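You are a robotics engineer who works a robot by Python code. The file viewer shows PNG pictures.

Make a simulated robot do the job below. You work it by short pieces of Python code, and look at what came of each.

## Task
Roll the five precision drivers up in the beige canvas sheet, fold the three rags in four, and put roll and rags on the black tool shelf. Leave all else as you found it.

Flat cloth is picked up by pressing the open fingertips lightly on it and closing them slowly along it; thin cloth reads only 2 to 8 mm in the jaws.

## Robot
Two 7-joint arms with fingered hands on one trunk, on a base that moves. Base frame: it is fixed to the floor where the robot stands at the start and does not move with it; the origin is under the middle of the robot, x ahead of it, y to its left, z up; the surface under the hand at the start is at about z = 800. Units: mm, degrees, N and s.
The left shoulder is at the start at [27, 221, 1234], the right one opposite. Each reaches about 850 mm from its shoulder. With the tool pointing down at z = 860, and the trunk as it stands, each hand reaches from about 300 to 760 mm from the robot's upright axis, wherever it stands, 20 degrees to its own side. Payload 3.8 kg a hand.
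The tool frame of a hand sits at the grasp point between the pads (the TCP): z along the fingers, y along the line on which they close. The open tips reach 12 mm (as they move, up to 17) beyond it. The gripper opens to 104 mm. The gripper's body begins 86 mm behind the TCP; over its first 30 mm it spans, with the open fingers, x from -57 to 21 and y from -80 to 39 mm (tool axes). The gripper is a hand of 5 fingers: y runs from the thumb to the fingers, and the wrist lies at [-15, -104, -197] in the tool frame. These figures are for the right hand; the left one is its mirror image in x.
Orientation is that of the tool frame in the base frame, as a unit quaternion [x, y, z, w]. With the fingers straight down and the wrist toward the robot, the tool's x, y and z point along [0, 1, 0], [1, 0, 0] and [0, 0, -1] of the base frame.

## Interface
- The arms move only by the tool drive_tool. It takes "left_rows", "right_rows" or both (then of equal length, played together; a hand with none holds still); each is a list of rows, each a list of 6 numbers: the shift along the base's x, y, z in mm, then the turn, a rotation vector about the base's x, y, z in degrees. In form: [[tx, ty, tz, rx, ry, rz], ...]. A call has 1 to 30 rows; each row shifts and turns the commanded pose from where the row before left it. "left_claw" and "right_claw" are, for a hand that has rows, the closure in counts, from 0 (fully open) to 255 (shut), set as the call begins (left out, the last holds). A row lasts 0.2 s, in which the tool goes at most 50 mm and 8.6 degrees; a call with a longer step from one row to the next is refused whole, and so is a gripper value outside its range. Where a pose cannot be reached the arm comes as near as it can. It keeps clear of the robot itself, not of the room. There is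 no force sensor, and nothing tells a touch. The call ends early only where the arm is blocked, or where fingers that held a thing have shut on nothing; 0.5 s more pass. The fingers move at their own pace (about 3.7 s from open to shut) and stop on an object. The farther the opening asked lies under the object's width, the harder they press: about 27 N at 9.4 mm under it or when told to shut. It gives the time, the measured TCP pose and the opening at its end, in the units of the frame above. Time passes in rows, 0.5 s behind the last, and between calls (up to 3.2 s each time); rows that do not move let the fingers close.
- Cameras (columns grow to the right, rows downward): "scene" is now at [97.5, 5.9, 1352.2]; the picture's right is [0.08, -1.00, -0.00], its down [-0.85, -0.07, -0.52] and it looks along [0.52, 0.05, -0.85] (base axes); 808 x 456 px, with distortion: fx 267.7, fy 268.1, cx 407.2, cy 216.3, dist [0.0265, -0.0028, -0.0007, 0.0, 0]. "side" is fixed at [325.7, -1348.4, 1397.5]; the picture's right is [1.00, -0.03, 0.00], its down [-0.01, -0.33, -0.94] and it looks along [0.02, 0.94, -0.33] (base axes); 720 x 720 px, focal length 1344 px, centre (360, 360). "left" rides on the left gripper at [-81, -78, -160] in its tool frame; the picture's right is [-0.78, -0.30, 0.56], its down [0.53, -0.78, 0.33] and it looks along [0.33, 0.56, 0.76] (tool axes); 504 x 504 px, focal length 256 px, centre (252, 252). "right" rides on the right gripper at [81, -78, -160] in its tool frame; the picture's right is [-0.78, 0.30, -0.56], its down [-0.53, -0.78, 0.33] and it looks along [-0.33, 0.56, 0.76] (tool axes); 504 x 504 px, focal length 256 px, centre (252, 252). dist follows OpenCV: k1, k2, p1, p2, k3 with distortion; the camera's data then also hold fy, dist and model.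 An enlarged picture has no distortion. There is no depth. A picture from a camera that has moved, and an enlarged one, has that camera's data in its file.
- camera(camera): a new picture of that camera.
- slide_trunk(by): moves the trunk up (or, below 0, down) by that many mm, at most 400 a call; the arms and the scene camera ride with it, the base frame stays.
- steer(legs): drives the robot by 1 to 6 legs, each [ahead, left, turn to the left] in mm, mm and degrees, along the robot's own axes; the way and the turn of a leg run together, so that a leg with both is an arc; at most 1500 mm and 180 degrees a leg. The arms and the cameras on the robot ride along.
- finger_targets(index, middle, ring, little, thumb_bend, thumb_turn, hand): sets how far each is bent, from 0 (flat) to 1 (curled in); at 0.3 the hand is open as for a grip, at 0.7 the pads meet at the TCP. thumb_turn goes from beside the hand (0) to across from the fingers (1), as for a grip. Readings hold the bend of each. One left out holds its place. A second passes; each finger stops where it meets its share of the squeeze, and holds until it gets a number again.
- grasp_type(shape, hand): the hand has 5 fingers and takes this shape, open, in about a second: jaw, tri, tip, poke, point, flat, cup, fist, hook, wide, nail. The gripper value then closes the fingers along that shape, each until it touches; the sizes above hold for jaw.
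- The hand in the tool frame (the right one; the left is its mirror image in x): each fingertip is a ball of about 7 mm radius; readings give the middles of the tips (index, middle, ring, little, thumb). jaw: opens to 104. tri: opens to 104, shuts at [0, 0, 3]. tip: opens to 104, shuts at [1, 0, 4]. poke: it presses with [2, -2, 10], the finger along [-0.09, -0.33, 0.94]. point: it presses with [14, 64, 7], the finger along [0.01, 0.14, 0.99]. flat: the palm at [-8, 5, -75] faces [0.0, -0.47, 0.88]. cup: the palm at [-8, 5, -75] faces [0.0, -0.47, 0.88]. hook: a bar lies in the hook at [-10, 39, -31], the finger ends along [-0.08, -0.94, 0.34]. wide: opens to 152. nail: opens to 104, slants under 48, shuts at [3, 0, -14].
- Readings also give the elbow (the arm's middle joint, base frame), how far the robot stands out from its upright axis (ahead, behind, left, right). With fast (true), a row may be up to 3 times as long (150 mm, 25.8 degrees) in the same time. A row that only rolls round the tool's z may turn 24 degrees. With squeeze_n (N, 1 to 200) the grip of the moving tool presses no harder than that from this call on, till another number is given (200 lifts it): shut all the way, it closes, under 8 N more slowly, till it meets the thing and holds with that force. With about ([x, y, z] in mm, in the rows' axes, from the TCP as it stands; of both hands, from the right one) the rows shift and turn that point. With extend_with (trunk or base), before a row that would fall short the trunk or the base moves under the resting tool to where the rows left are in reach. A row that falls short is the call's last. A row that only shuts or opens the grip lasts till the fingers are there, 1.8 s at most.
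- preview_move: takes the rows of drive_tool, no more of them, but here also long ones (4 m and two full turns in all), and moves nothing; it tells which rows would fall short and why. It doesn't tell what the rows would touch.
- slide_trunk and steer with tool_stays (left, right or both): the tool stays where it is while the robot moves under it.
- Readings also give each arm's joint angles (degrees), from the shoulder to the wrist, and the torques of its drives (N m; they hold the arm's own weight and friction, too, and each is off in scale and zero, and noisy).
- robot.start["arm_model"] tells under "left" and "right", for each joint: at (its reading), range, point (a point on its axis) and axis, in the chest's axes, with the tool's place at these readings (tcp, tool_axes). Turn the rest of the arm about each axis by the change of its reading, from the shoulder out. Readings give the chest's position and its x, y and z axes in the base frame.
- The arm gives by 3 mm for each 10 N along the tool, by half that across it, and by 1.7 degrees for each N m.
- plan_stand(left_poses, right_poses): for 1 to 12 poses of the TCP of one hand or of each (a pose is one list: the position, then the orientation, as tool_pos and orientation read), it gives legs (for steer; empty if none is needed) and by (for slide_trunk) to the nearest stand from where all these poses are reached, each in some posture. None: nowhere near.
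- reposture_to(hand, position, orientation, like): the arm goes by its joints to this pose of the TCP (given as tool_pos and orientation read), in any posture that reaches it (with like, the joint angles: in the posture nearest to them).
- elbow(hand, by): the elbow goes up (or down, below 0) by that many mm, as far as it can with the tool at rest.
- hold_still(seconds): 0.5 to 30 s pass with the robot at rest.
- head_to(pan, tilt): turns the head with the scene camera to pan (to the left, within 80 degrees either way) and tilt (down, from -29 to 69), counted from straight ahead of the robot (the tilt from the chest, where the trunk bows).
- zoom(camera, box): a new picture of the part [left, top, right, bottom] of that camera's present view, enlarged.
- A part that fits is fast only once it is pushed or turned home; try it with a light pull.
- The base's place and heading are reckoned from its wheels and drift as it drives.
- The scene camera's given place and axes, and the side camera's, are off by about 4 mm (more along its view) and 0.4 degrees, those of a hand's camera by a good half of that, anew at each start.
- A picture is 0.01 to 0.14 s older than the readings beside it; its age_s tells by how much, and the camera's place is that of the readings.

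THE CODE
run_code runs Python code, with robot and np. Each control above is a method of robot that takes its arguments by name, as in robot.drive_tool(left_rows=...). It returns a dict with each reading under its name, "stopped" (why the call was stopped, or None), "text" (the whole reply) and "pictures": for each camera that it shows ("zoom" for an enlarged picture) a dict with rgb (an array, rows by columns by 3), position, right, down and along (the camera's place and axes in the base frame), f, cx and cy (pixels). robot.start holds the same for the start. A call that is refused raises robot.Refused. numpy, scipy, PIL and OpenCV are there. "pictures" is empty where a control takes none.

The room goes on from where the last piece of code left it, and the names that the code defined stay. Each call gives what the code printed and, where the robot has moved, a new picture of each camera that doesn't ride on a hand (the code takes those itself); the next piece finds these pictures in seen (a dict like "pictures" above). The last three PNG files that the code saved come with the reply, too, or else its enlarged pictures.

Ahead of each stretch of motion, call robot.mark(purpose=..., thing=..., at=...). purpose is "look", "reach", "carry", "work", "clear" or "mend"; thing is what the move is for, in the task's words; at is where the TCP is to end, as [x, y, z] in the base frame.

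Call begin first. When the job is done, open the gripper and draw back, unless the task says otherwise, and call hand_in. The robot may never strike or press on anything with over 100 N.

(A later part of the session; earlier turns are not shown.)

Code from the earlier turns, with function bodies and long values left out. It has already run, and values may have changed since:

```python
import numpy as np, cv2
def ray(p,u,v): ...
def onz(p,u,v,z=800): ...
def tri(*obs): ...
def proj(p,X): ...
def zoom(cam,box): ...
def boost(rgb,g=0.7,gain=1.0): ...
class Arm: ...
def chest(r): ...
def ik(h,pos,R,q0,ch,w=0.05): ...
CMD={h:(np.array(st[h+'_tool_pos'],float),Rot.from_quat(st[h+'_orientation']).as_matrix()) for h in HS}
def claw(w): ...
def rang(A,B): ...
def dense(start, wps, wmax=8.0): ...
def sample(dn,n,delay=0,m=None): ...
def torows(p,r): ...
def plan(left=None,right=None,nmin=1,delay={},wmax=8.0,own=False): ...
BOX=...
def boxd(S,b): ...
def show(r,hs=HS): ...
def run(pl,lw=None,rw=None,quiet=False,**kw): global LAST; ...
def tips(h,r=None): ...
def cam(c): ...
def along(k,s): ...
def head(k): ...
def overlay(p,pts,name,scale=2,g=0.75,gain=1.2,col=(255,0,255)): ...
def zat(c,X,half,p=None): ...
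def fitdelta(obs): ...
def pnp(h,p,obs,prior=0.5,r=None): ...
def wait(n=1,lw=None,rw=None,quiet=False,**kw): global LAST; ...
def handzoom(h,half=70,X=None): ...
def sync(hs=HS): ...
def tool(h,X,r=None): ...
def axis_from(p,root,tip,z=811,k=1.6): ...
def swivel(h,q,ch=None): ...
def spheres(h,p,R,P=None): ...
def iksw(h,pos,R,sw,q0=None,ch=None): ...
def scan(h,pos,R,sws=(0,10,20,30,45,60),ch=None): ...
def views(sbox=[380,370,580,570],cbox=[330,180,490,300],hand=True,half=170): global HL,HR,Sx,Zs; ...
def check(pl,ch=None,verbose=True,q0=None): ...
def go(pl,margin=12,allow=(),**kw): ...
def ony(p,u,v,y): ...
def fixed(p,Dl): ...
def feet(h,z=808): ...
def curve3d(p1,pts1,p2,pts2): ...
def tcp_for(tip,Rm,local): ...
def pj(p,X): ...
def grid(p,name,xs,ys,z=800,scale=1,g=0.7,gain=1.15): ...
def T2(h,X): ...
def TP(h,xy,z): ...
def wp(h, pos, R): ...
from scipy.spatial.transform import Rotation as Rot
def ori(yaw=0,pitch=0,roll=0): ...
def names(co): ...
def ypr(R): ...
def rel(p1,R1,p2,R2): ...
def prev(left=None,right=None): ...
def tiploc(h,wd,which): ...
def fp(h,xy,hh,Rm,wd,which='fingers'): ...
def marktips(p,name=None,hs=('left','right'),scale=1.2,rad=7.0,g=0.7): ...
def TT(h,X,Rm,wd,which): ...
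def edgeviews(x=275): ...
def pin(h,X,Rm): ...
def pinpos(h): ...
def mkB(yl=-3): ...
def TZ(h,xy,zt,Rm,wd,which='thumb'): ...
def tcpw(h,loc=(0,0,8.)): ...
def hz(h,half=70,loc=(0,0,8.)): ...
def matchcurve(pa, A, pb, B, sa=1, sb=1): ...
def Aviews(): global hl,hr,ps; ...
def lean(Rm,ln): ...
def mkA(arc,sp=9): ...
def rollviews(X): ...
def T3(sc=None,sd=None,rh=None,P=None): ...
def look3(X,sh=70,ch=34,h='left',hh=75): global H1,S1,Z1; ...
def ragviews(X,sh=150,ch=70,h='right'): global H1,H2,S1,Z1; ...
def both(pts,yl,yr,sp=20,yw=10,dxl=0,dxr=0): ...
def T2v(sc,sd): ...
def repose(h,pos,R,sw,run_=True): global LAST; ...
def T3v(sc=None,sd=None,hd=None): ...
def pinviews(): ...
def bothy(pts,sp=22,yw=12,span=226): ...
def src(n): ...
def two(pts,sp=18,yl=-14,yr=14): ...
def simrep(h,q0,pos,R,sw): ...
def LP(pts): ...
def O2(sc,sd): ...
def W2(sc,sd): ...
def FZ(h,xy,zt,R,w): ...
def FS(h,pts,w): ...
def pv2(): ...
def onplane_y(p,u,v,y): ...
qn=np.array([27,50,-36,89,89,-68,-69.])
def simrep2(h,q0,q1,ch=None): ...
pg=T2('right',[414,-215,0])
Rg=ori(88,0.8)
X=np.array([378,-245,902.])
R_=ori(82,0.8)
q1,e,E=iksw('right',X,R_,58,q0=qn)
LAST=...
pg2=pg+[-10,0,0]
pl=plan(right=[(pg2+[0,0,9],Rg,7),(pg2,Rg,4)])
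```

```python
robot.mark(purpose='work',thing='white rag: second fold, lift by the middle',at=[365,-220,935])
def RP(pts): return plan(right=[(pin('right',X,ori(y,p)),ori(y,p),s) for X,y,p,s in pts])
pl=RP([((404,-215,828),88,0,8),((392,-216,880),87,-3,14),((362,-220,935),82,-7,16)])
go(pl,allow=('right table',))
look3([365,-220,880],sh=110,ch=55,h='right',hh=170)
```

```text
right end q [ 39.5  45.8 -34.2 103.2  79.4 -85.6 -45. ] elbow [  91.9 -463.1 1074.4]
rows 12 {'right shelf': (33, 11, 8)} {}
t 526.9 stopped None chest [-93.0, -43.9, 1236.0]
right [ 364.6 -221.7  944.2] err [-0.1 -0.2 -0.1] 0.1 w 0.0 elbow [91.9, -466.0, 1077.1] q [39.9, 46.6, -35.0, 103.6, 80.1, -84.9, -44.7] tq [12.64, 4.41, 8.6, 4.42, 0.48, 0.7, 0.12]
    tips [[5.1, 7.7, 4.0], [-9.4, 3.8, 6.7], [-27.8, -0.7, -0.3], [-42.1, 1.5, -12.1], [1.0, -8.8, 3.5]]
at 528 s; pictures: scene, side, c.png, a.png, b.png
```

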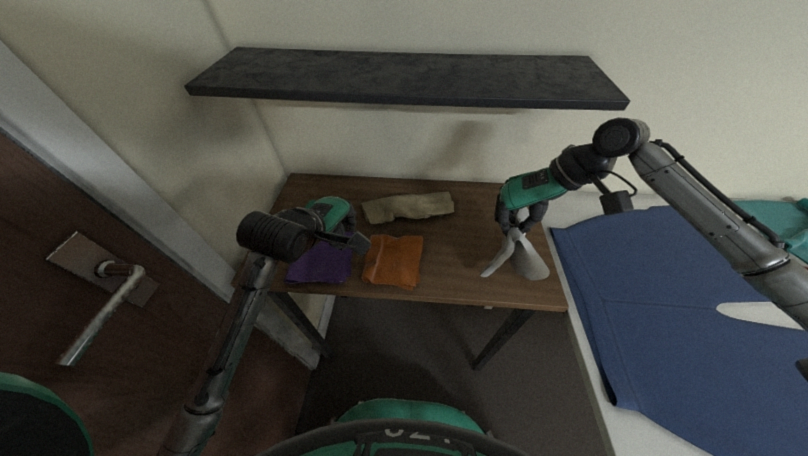

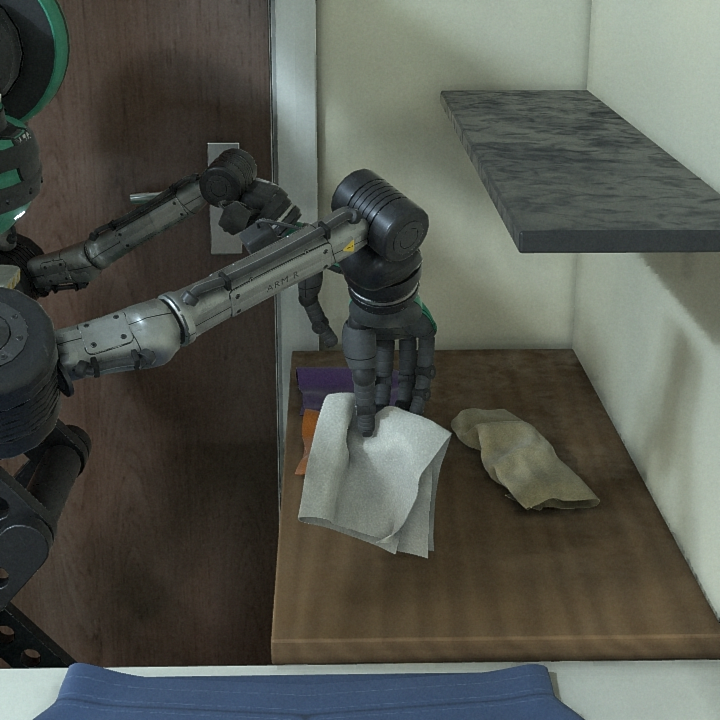

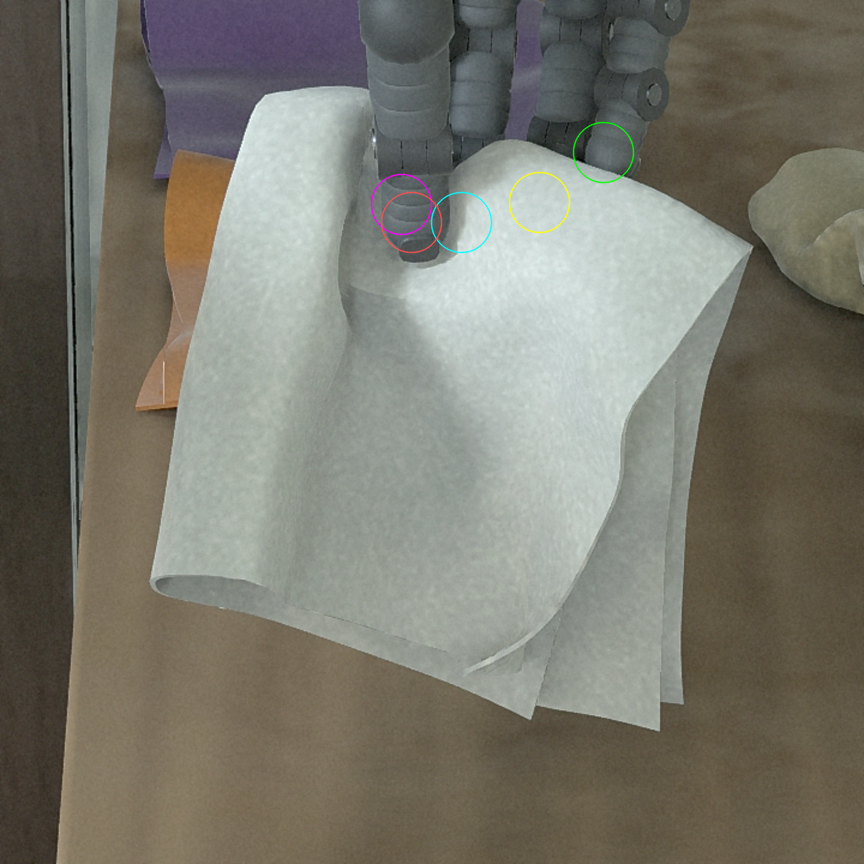

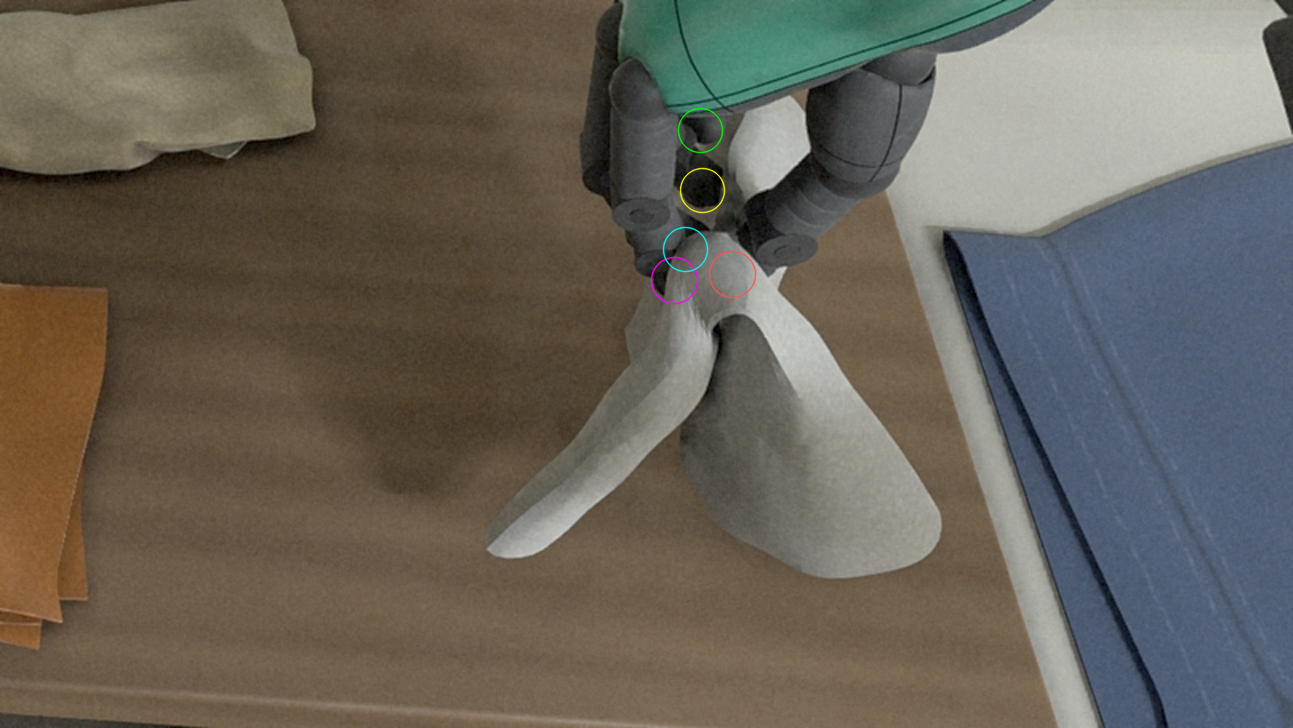

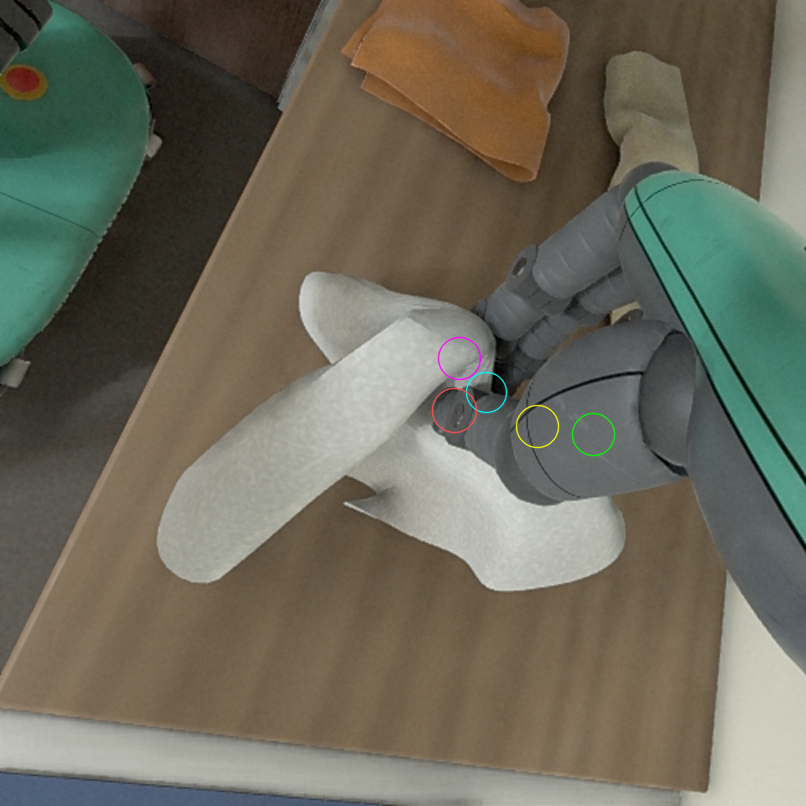

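```python
robot.mark(purpose='carry',thing='white rag, folded in four: to the tool shelf',at=[365,-222,1084])
LAST=robot.slide_trunk(by=140);sync();show(LAST);print(chest(LAST))
s=cam('scene');print(s['position'],s['along'])
Zs=zat('scene',[570,10,1149],120);marktips(Zs,'a.png',hs=(),scale=1.8)
Ss=zat('side',[560,-200,1149],170);marktips(Ss,'c.png',hs=(),scale=1.3)
```

```text
t 530.4 stopped None chest [-110.1, -43.9, 1377.5]
left [ 350.1  109.7 1053.2] err [0. 0. 0.] 0.0 w 24.1 elbow [-68.1, 234.9, 1090.0] q [-5.3, 12.5, -11.8, 128.6, 2.8, -74.1, 12.3] tq [6.37, 1.41, 1.45, 7.12, -0.1, 0.78, -0.02]
    tips [[-5.8, 19.4, 3.8], [11.0, 19.0, 4.0], [26.6, 20.2, -0.4], [42.7, 20.8, -11.8], [-0.1, -20.0, 2.9]]
right [ 364.7 -221.4 1082.7] err [0. 0. 0.] 0.0 w 0.0 elbow [85.0, -451.0, 1212.0] q [37.1, 42.6, -33.7, 98.8, 77.6, -86.8, -47.2] tq [13.43, 3.76, 8.3, 4.6, 0.67, 0.46, 0.08]
    tips [[5.1, 7.7, 4.0], [-9.4, 3.8, 6.7], [-27.8, -0.7, -0.3], [-42.1, 1.5, -12.1], [1.0, -8.8, 3.5]]
(array([-110.1,  -43.9, 1377.5]), array([[ 1.,  0.,  0.],
       [-0.,  1., -0.],
       [-0.,  0.,  1.]]))
[   1.2  -37.7 1511.7] [ 0.7  0.1 -0.7]
at 531 s; pictures: scene, side, a.png, c.png
```

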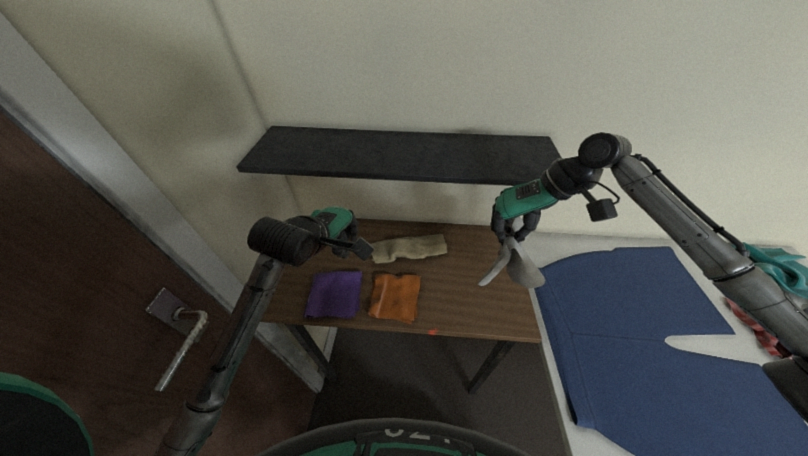

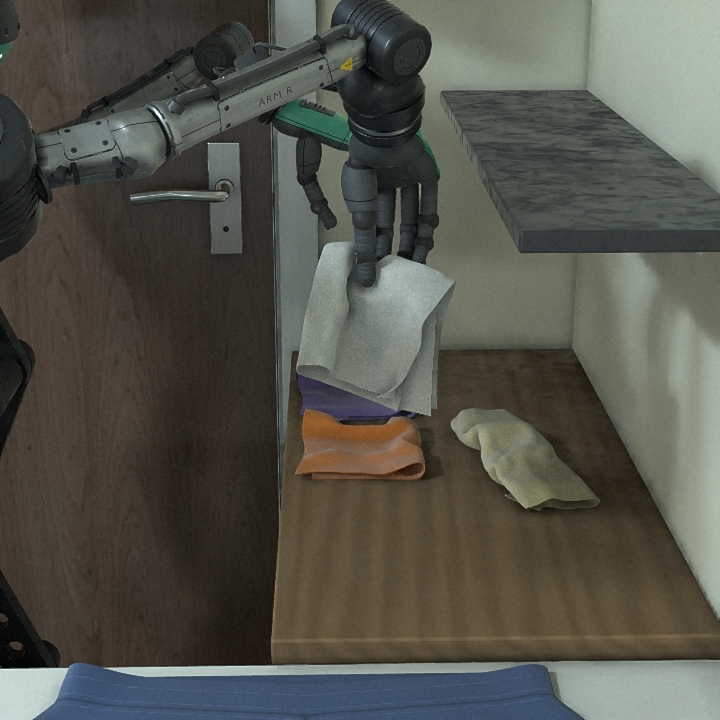

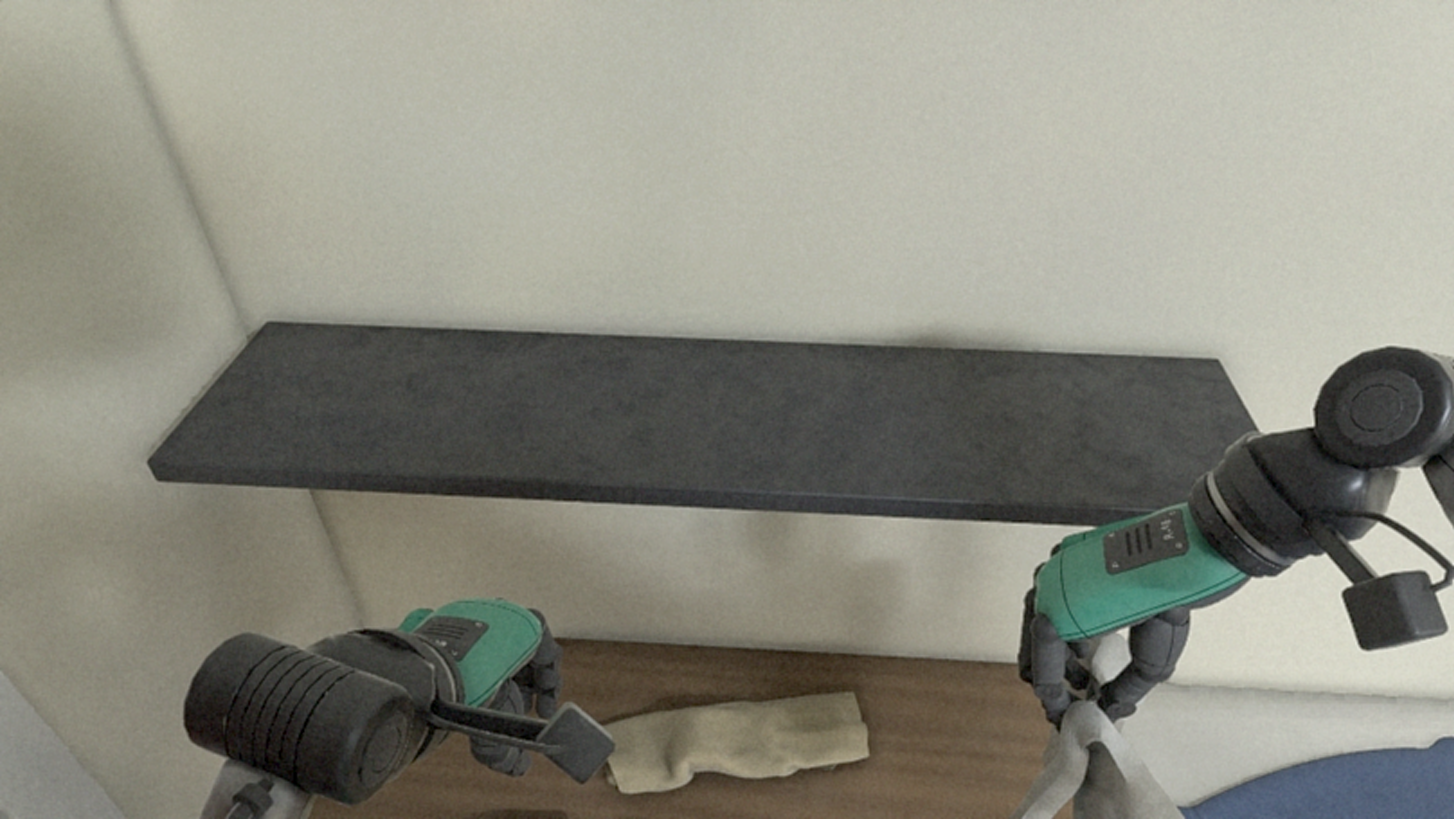

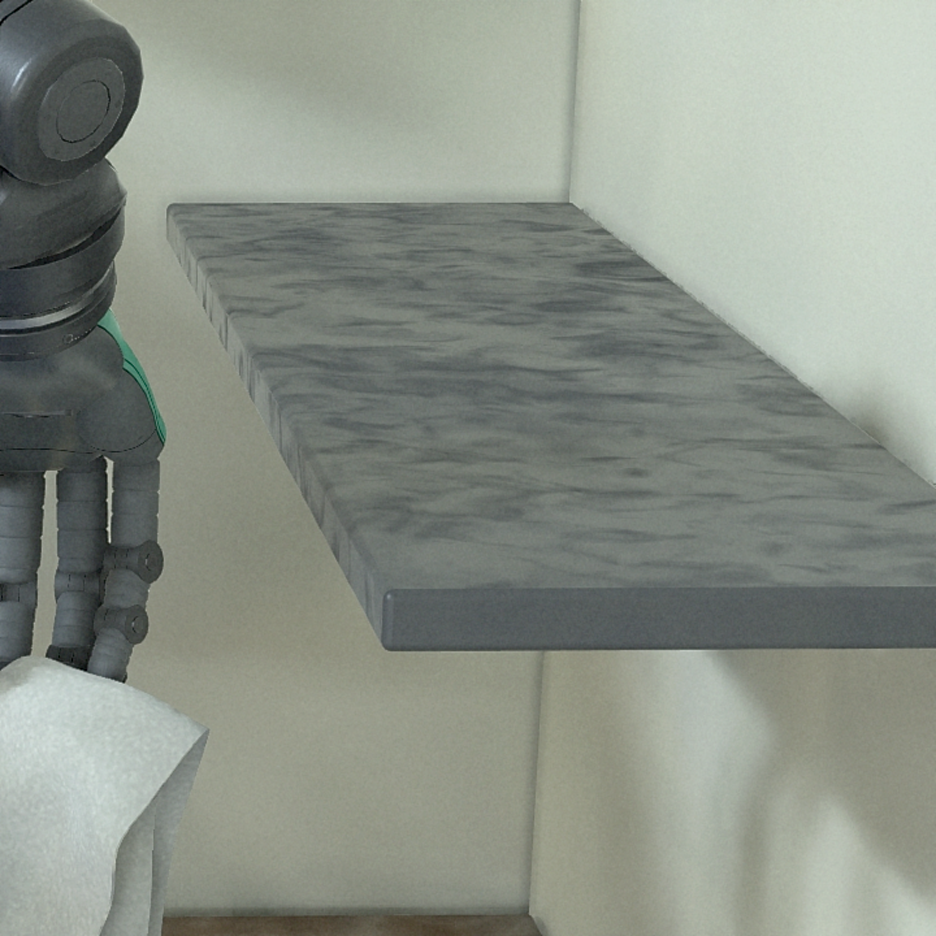

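```python
def S2(sc,sd): return tri((Zs,sc[0]/1.8,sc[1]/1.8),(Ss,sd[0]/1.3,sd[1]/1.3))
print('front-left',S2((149,461),(172,205)),'back-left',S2((268,322),(572,203)))
print('front right',onz(Ss,390/1.3,588/1.3,1149),'back right',onz(Zs,1217/1.8,359/1.8,1149),'front mid',onz(Zs,800/1.8,493/1.8,1149),'back edge side',onz(Ss,930/1.3,481/1.3,1149))
o,d=ray(Ss,390/1.3,650/1.3);print('underside',o+d*(-360-o[1])/d[1])
for X,p in (((420,-275,1235),-10),((500,-275,1205),-12),((588,-275,1172),-12),((588,-275,1172),-16),((600,-275,1178),-6)):
    for sw in (55,):
        q1,e,E=iksw('right',pin('right',X,ori(4,p)),ori(4,p),sw,q0=np.array([30,40,-30,80,40,-70,10.]));print(X,p,sw,q1,round(e,1),E)
```

```text
front-left (array([ 477.2,  388. , 1147.1]), [0.2, 0.2]) back-left (array([ 664.7,  388.1, 1147.7]), [0.3, 0.3])
front right [ 475.1 -354.2 1149. ] back right [ 663.4 -355.5 1149. ] front mid [ 473.7  -44.4 1149. ] back edge side [ 662.6 -221.7 1149. ]
underside [ 474.9 -360.  1132.8]
(420, -275, 1235) -10 55 [  59.3   45.7  -36.5  102.3   56.6 -100.1   31.3] 0.0 [ 127.2 -462.2 1287.5]
(500, -275, 1205) -12 55 [ 67.7  36.2 -45.3  78.3  53.6 -91.9  22.6] 0.0 [ 166.5 -421.  1302.9]
(588, -275, 1172) -12 55 [ 79.3  19.7 -52.6  39.1  53.2 -77.4   8.3] 0.0 [ 210.5 -341.9 1342.9]
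(588, -275, 1172) -16 55 [ 85.   12.6 -54.   22.7  54.9 -77.1   2. ] 0.0 [ 219.9 -305.7 1369.7]
(600, -275, 1178) -6 55 [ 76.8  22.9 -51.6  46.1  51.6 -73.3  11.1] 0.0 [ 204.1 -357.6 1331.8]
at 531 s; pictures: none, as the robot has not moved
```

```python
robot.mark(purpose='carry',thing='white rag, folded in four: to the tool shelf',at=[412,-260,1236])
BOX['shelf']=([475,-360,1132],[665,390,1148])
pl=RP([((365,-235,1150),52,-9,26),((385,-254,1220),16,-11,24),((410,-260,1228),5,-13,16)])
go(pl)
look3([425,-270,1185],sh=110,ch=55,h='right',hh=170)
```

```text
right end q [  56.    39.9  -31.8  102.3   52.8 -106.2   29.7] elbow [ 137.  -440.8 1267.4]
rows 11 {'right shelf': (42, 2, 3)} {}
t 533.8 stopped None chest [-110.2, -43.9, 1377.5]
right [ 414.3 -263.5 1239. ] err [-0.1 -0.7  1.8] 0.3 w 0.0 elbow [136.2, -450.0, 1281.0] q [58.8, 42.5, -35.8, 101.9, 56.1, -104.3, 31.3] tq [14.43, 2.68, 8.07, 2.56, -0.03, 0.5, 0.1]
    tips [[5.1, 7.7, 4.0], [-9.4, 3.8, 6.7], [-27.8, -0.7, -0.3], [-42.1, 1.5, -12.1], [1.0, -8.8, 3.5]]
at 535 s; pictures: scene, side, c.png, a.png, b.png
```

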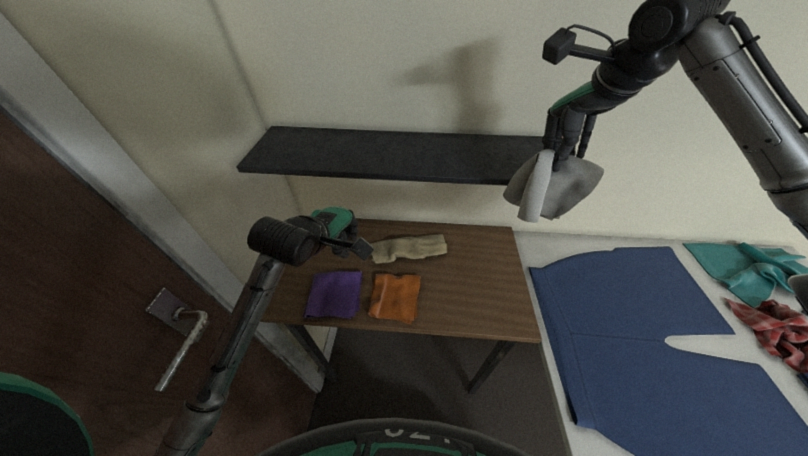

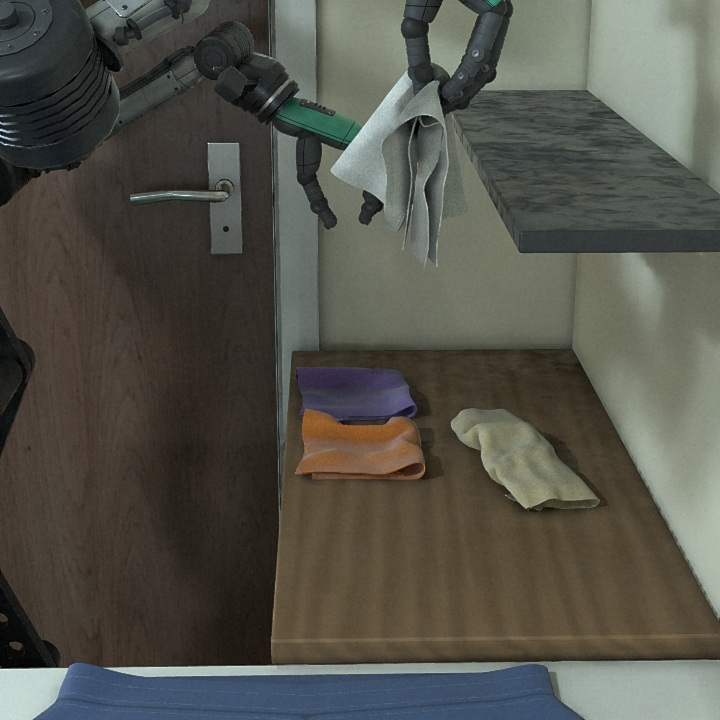

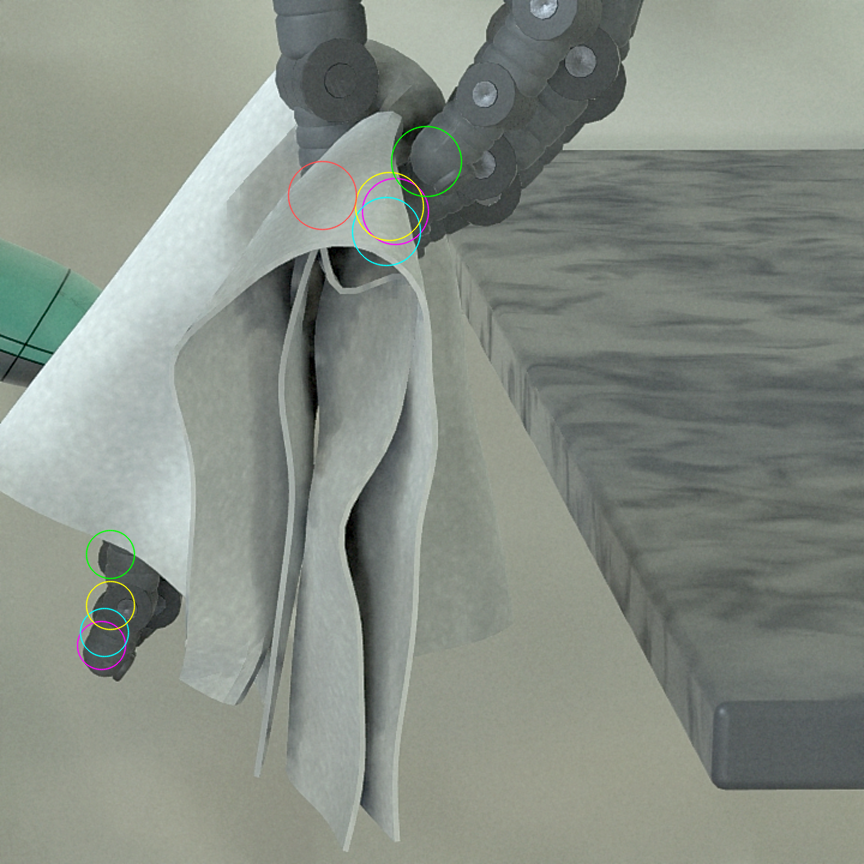

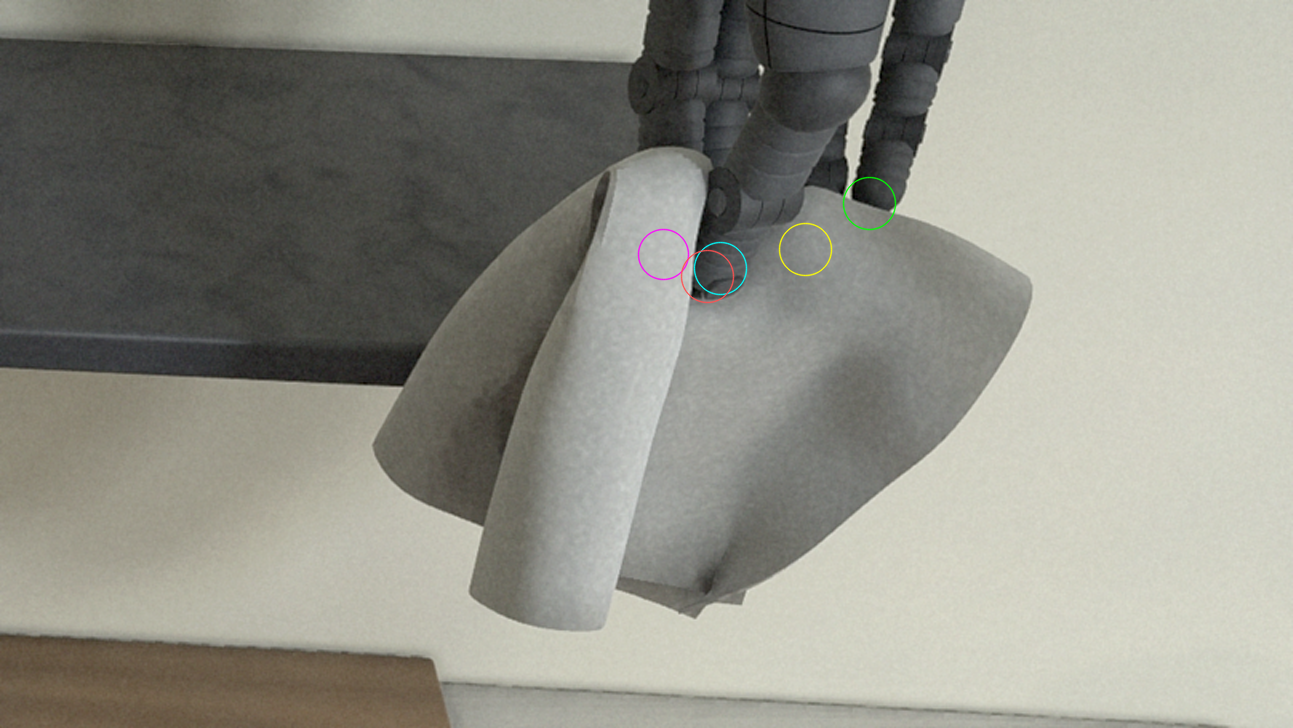

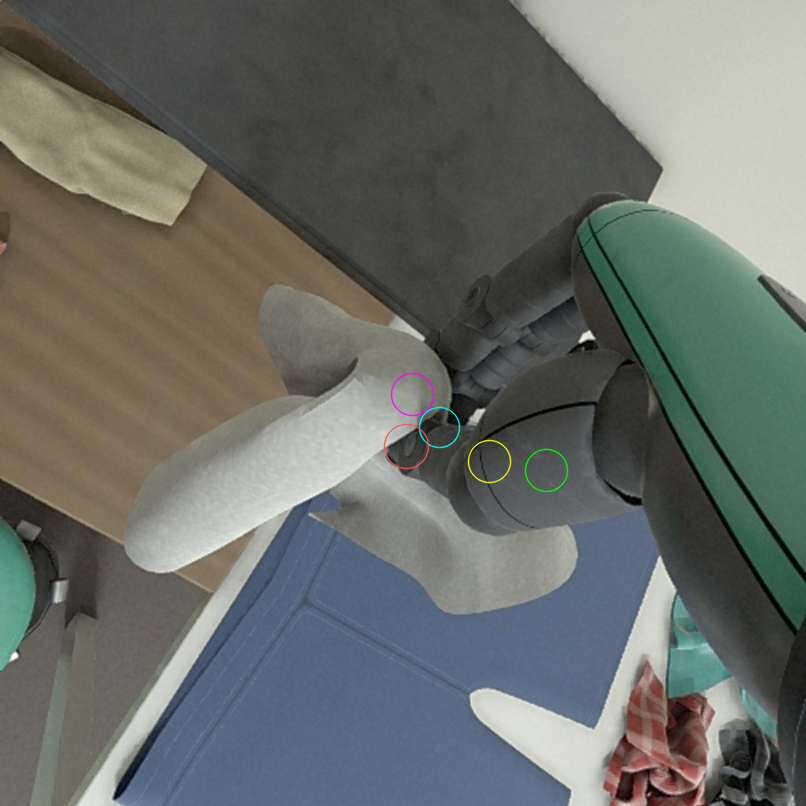

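```python
pl=RP([((420,-260,1203),6,-14,12),((460,-260,1200),9,-14,14),((505,-260,1197),13,-14,16),((545,-260,1188),17,-14,14)])
go(pl,allow=('right shelf',))
look3([510,-270,1175],sh=110,ch=50,h='right',hh=170)
```

```text
right end q [ 72.4  24.3 -43.4  56.2  52.3 -87.6   1. ] elbow [ 197.3 -367.2 1315.3]
rows 12 {'right back': (36, 5, 12)} {}
t 537.8 stopped None chest [-110.3, -44.0, 1377.5]
right [ 549.5 -262.9 1198.8] err [ 0.1 -0.5  1.7] 0.1 w 0.0 elbow [198.1, -365.0, 1316.1] q [72.5, 23.9, -42.7, 55.8, 51.7, -88.1, 0.7] tq [19.59, -0.02, 5.97, 4.53, -0.01, 0.7, -0.01]
    tips [[5.1, 7.7, 4.0], [-9.4, 3.8, 6.7], [-27.8, -0.7, -0.3], [-42.1, 1.5, -12.1], [1.0, -8.8, 3.5]]
at 538 s; pictures: scene, side, c.png, a.png, b.png
```

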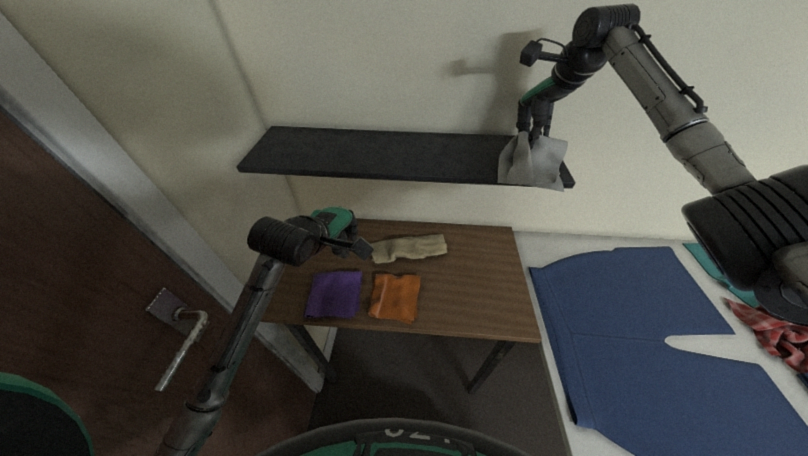

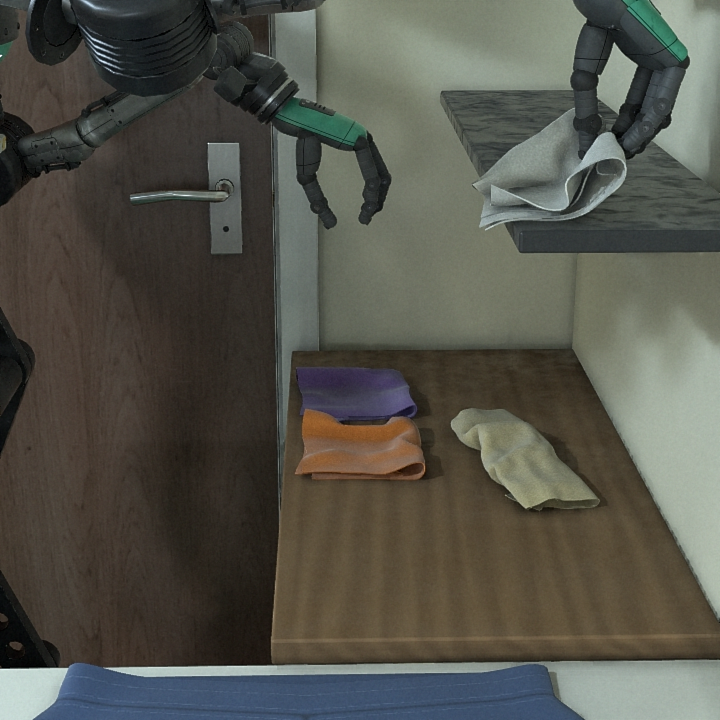

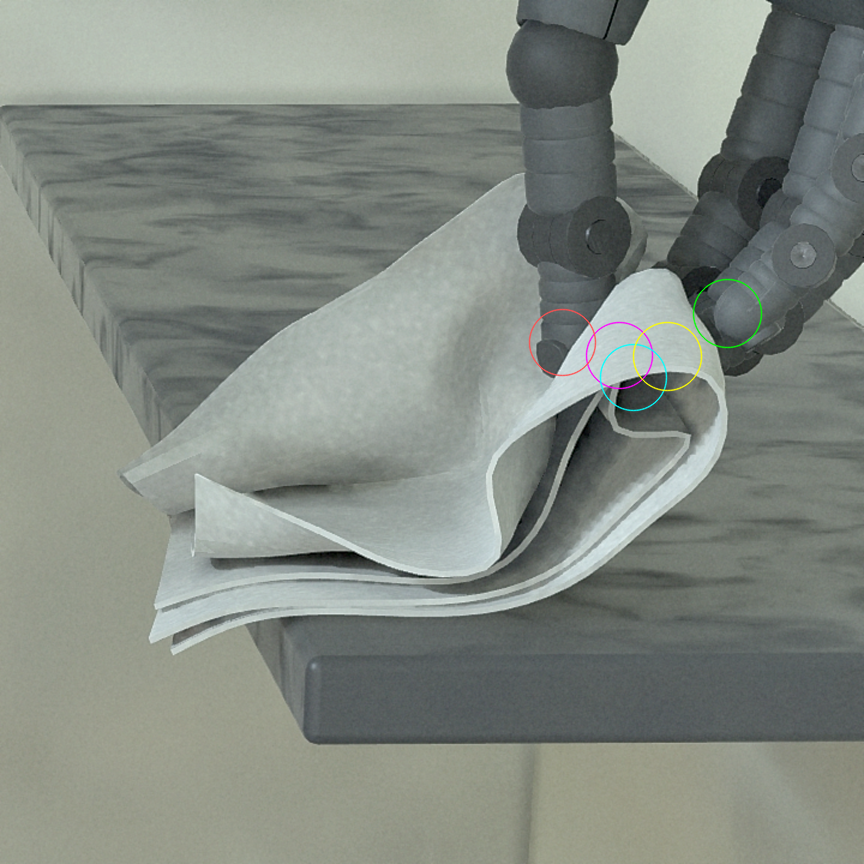

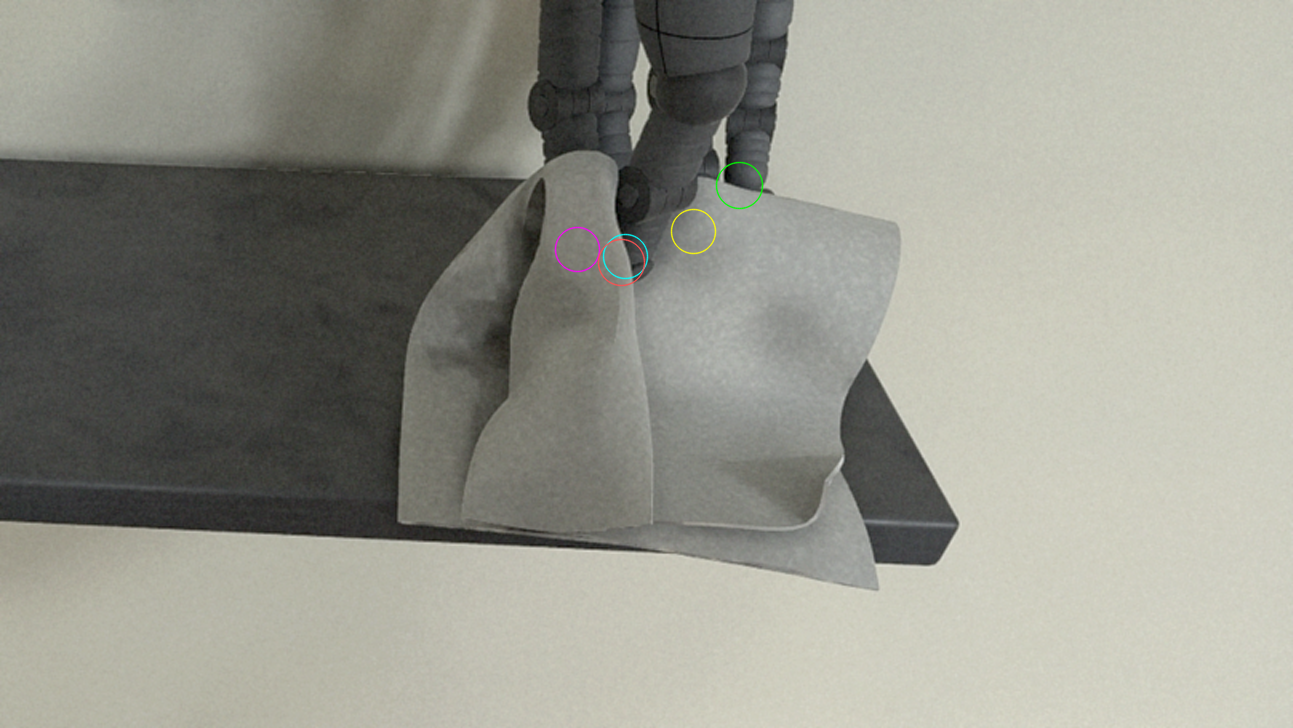

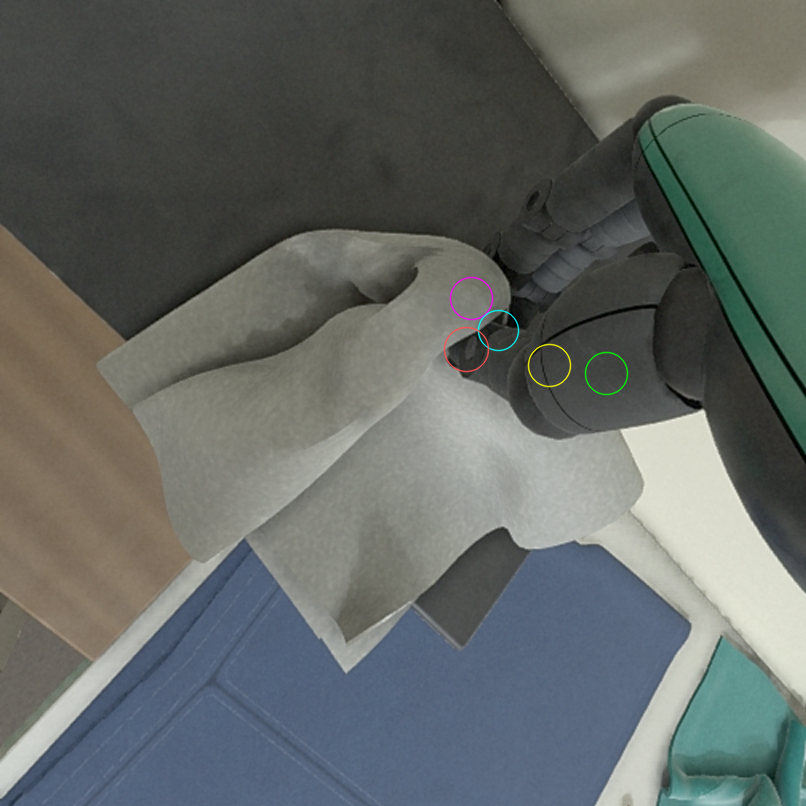

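```python
pl=RP([((568,-260,1180),15,-8,10),((582,-260,1171),13,-3,8)])
go(pl,allow=('right shelf',),margin=10)
look3([540,-265,1170],sh=110,ch=42,h='right',hh=170)
```

```text
right end q [ 67.6  25.4 -41.3  58.9  48.1 -75.    4.6] elbow [ 189.2 -372.9 1294.5]
rows 6 {'right back': (12, 5, 6), 'right shelf': (44, 0, 6)} {}
t 539.6 stopped None chest [-110.2, -43.8, 1377.5]
right [ 585.8 -263.8 1182.1] err [ 0.1 -1.1  1.7] 0.3 w 0.0 elbow [190.0, -371.9, 1295.9] q [67.9, 25.2, -41.2, 58.6, 47.9, -75.4, 4.3] tq [19.48, 0.56, 6.07, 4.84, 0.02, 0.82, 0.04]
    tips [[5.1, 7.7, 4.0], [-9.4, 3.8, 6.7], [-27.8, -0.7, -0.3], [-42.1, 1.5, -12.1], [1.0, -8.8, 3.5]]
at 540 s; pictures: scene, side, c.png, a.png, b.png
```

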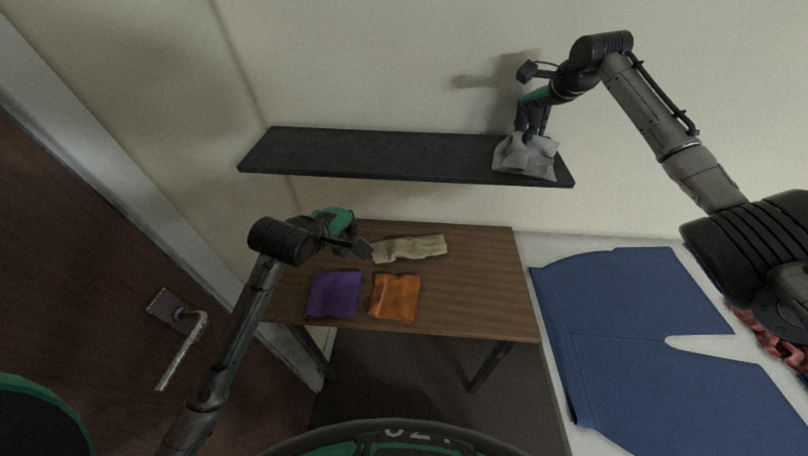

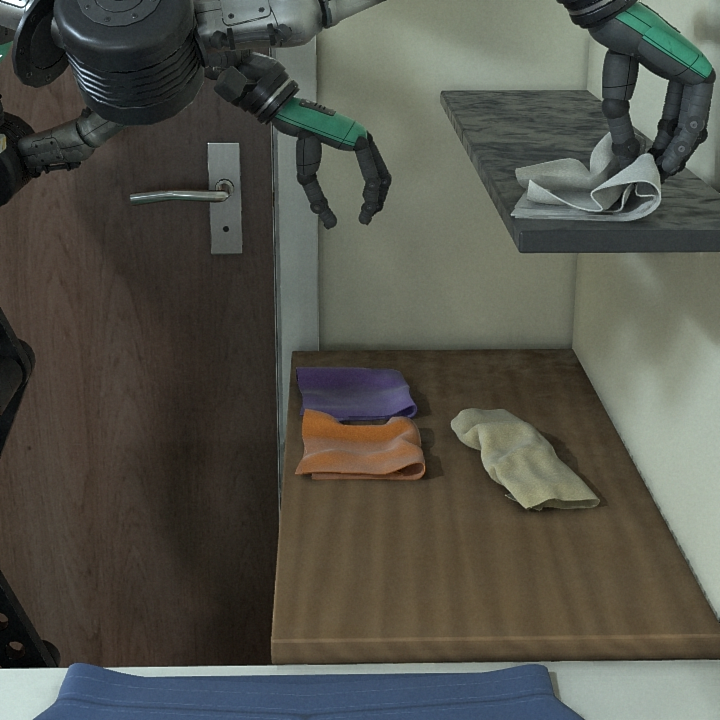

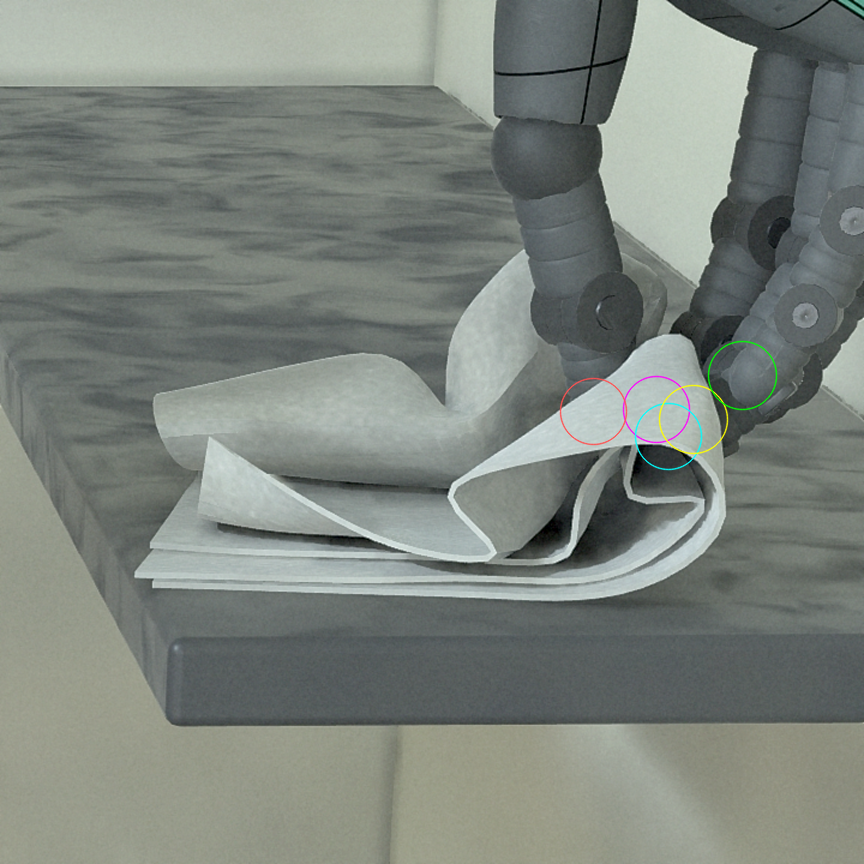

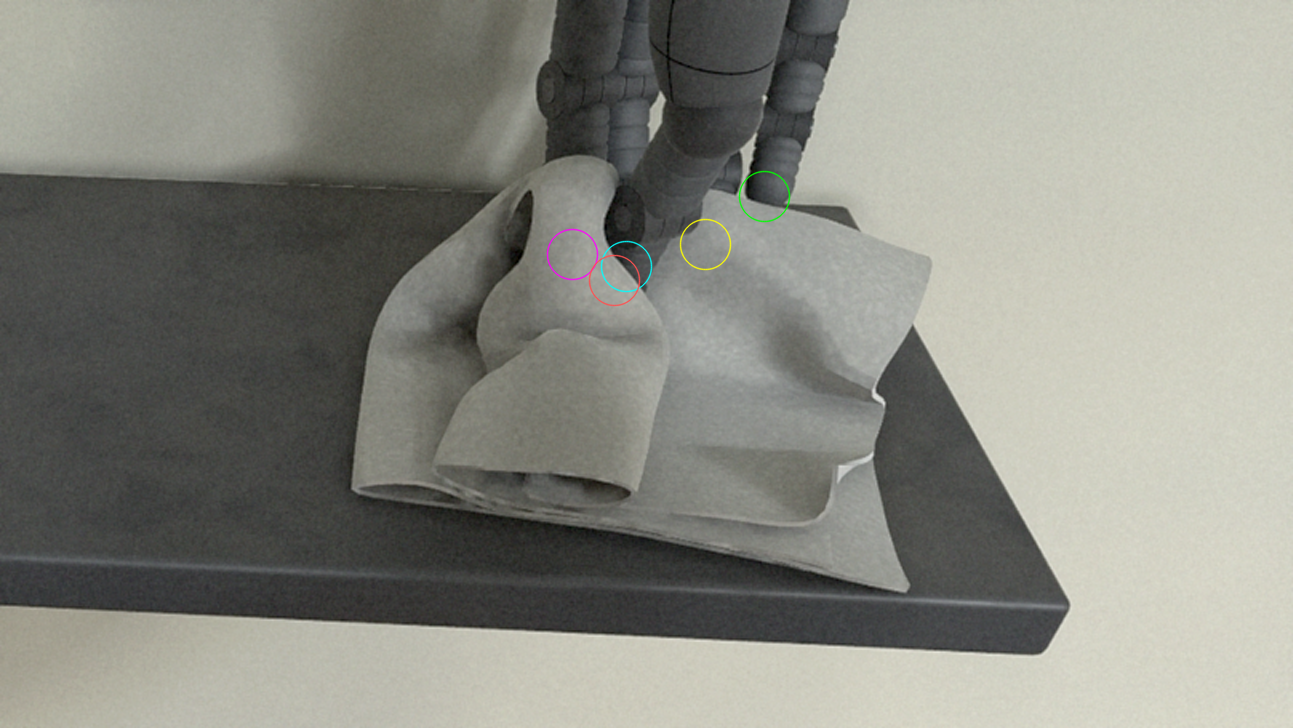

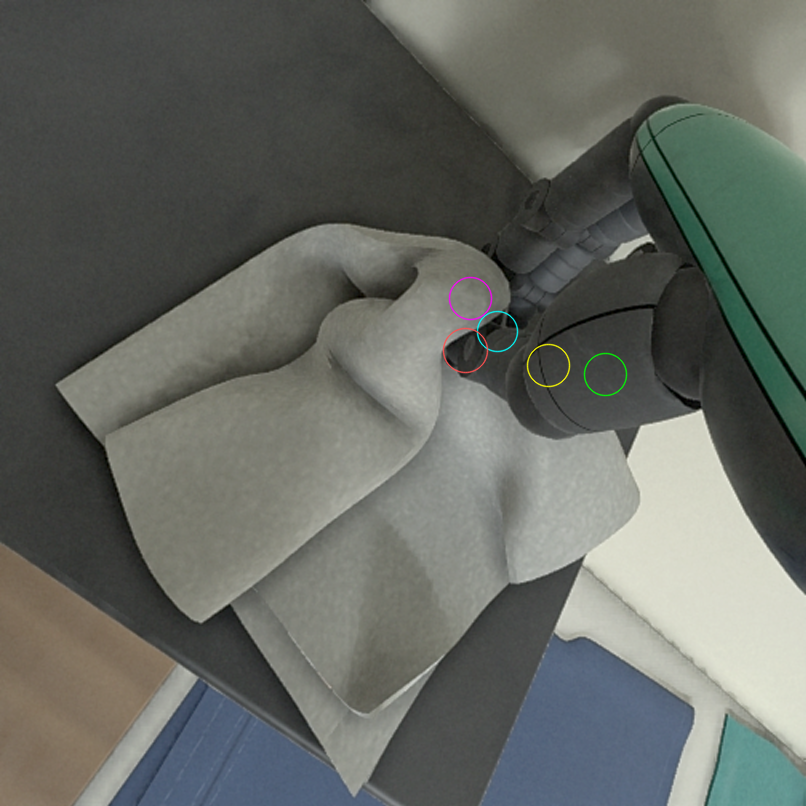

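```python
from PIL import Image
sc=cam('scene'); sd=cam('side')
Image.fromarray(sc['rgb']).resize((1616,912),Image.LANCZOS).save('A1.png')
z=zat('scene',[550,-255,1155],60)
Image.fromarray(z['rgb']).resize((1000,1000),Image.LANCZOS).save('A2.png')
z2=zat('side',[550,-255,1165],130)
Image.fromarray(z2['rgb']).resize((1000,1000),Image.LANCZOS).save('A3.png')
print(z['rgb'].shape,z2['rgb'].shape)
```

```text
(455, 808, 3) (720, 720, 3)
at 540 s; pictures: A1.png, A2.png, A3.png
```

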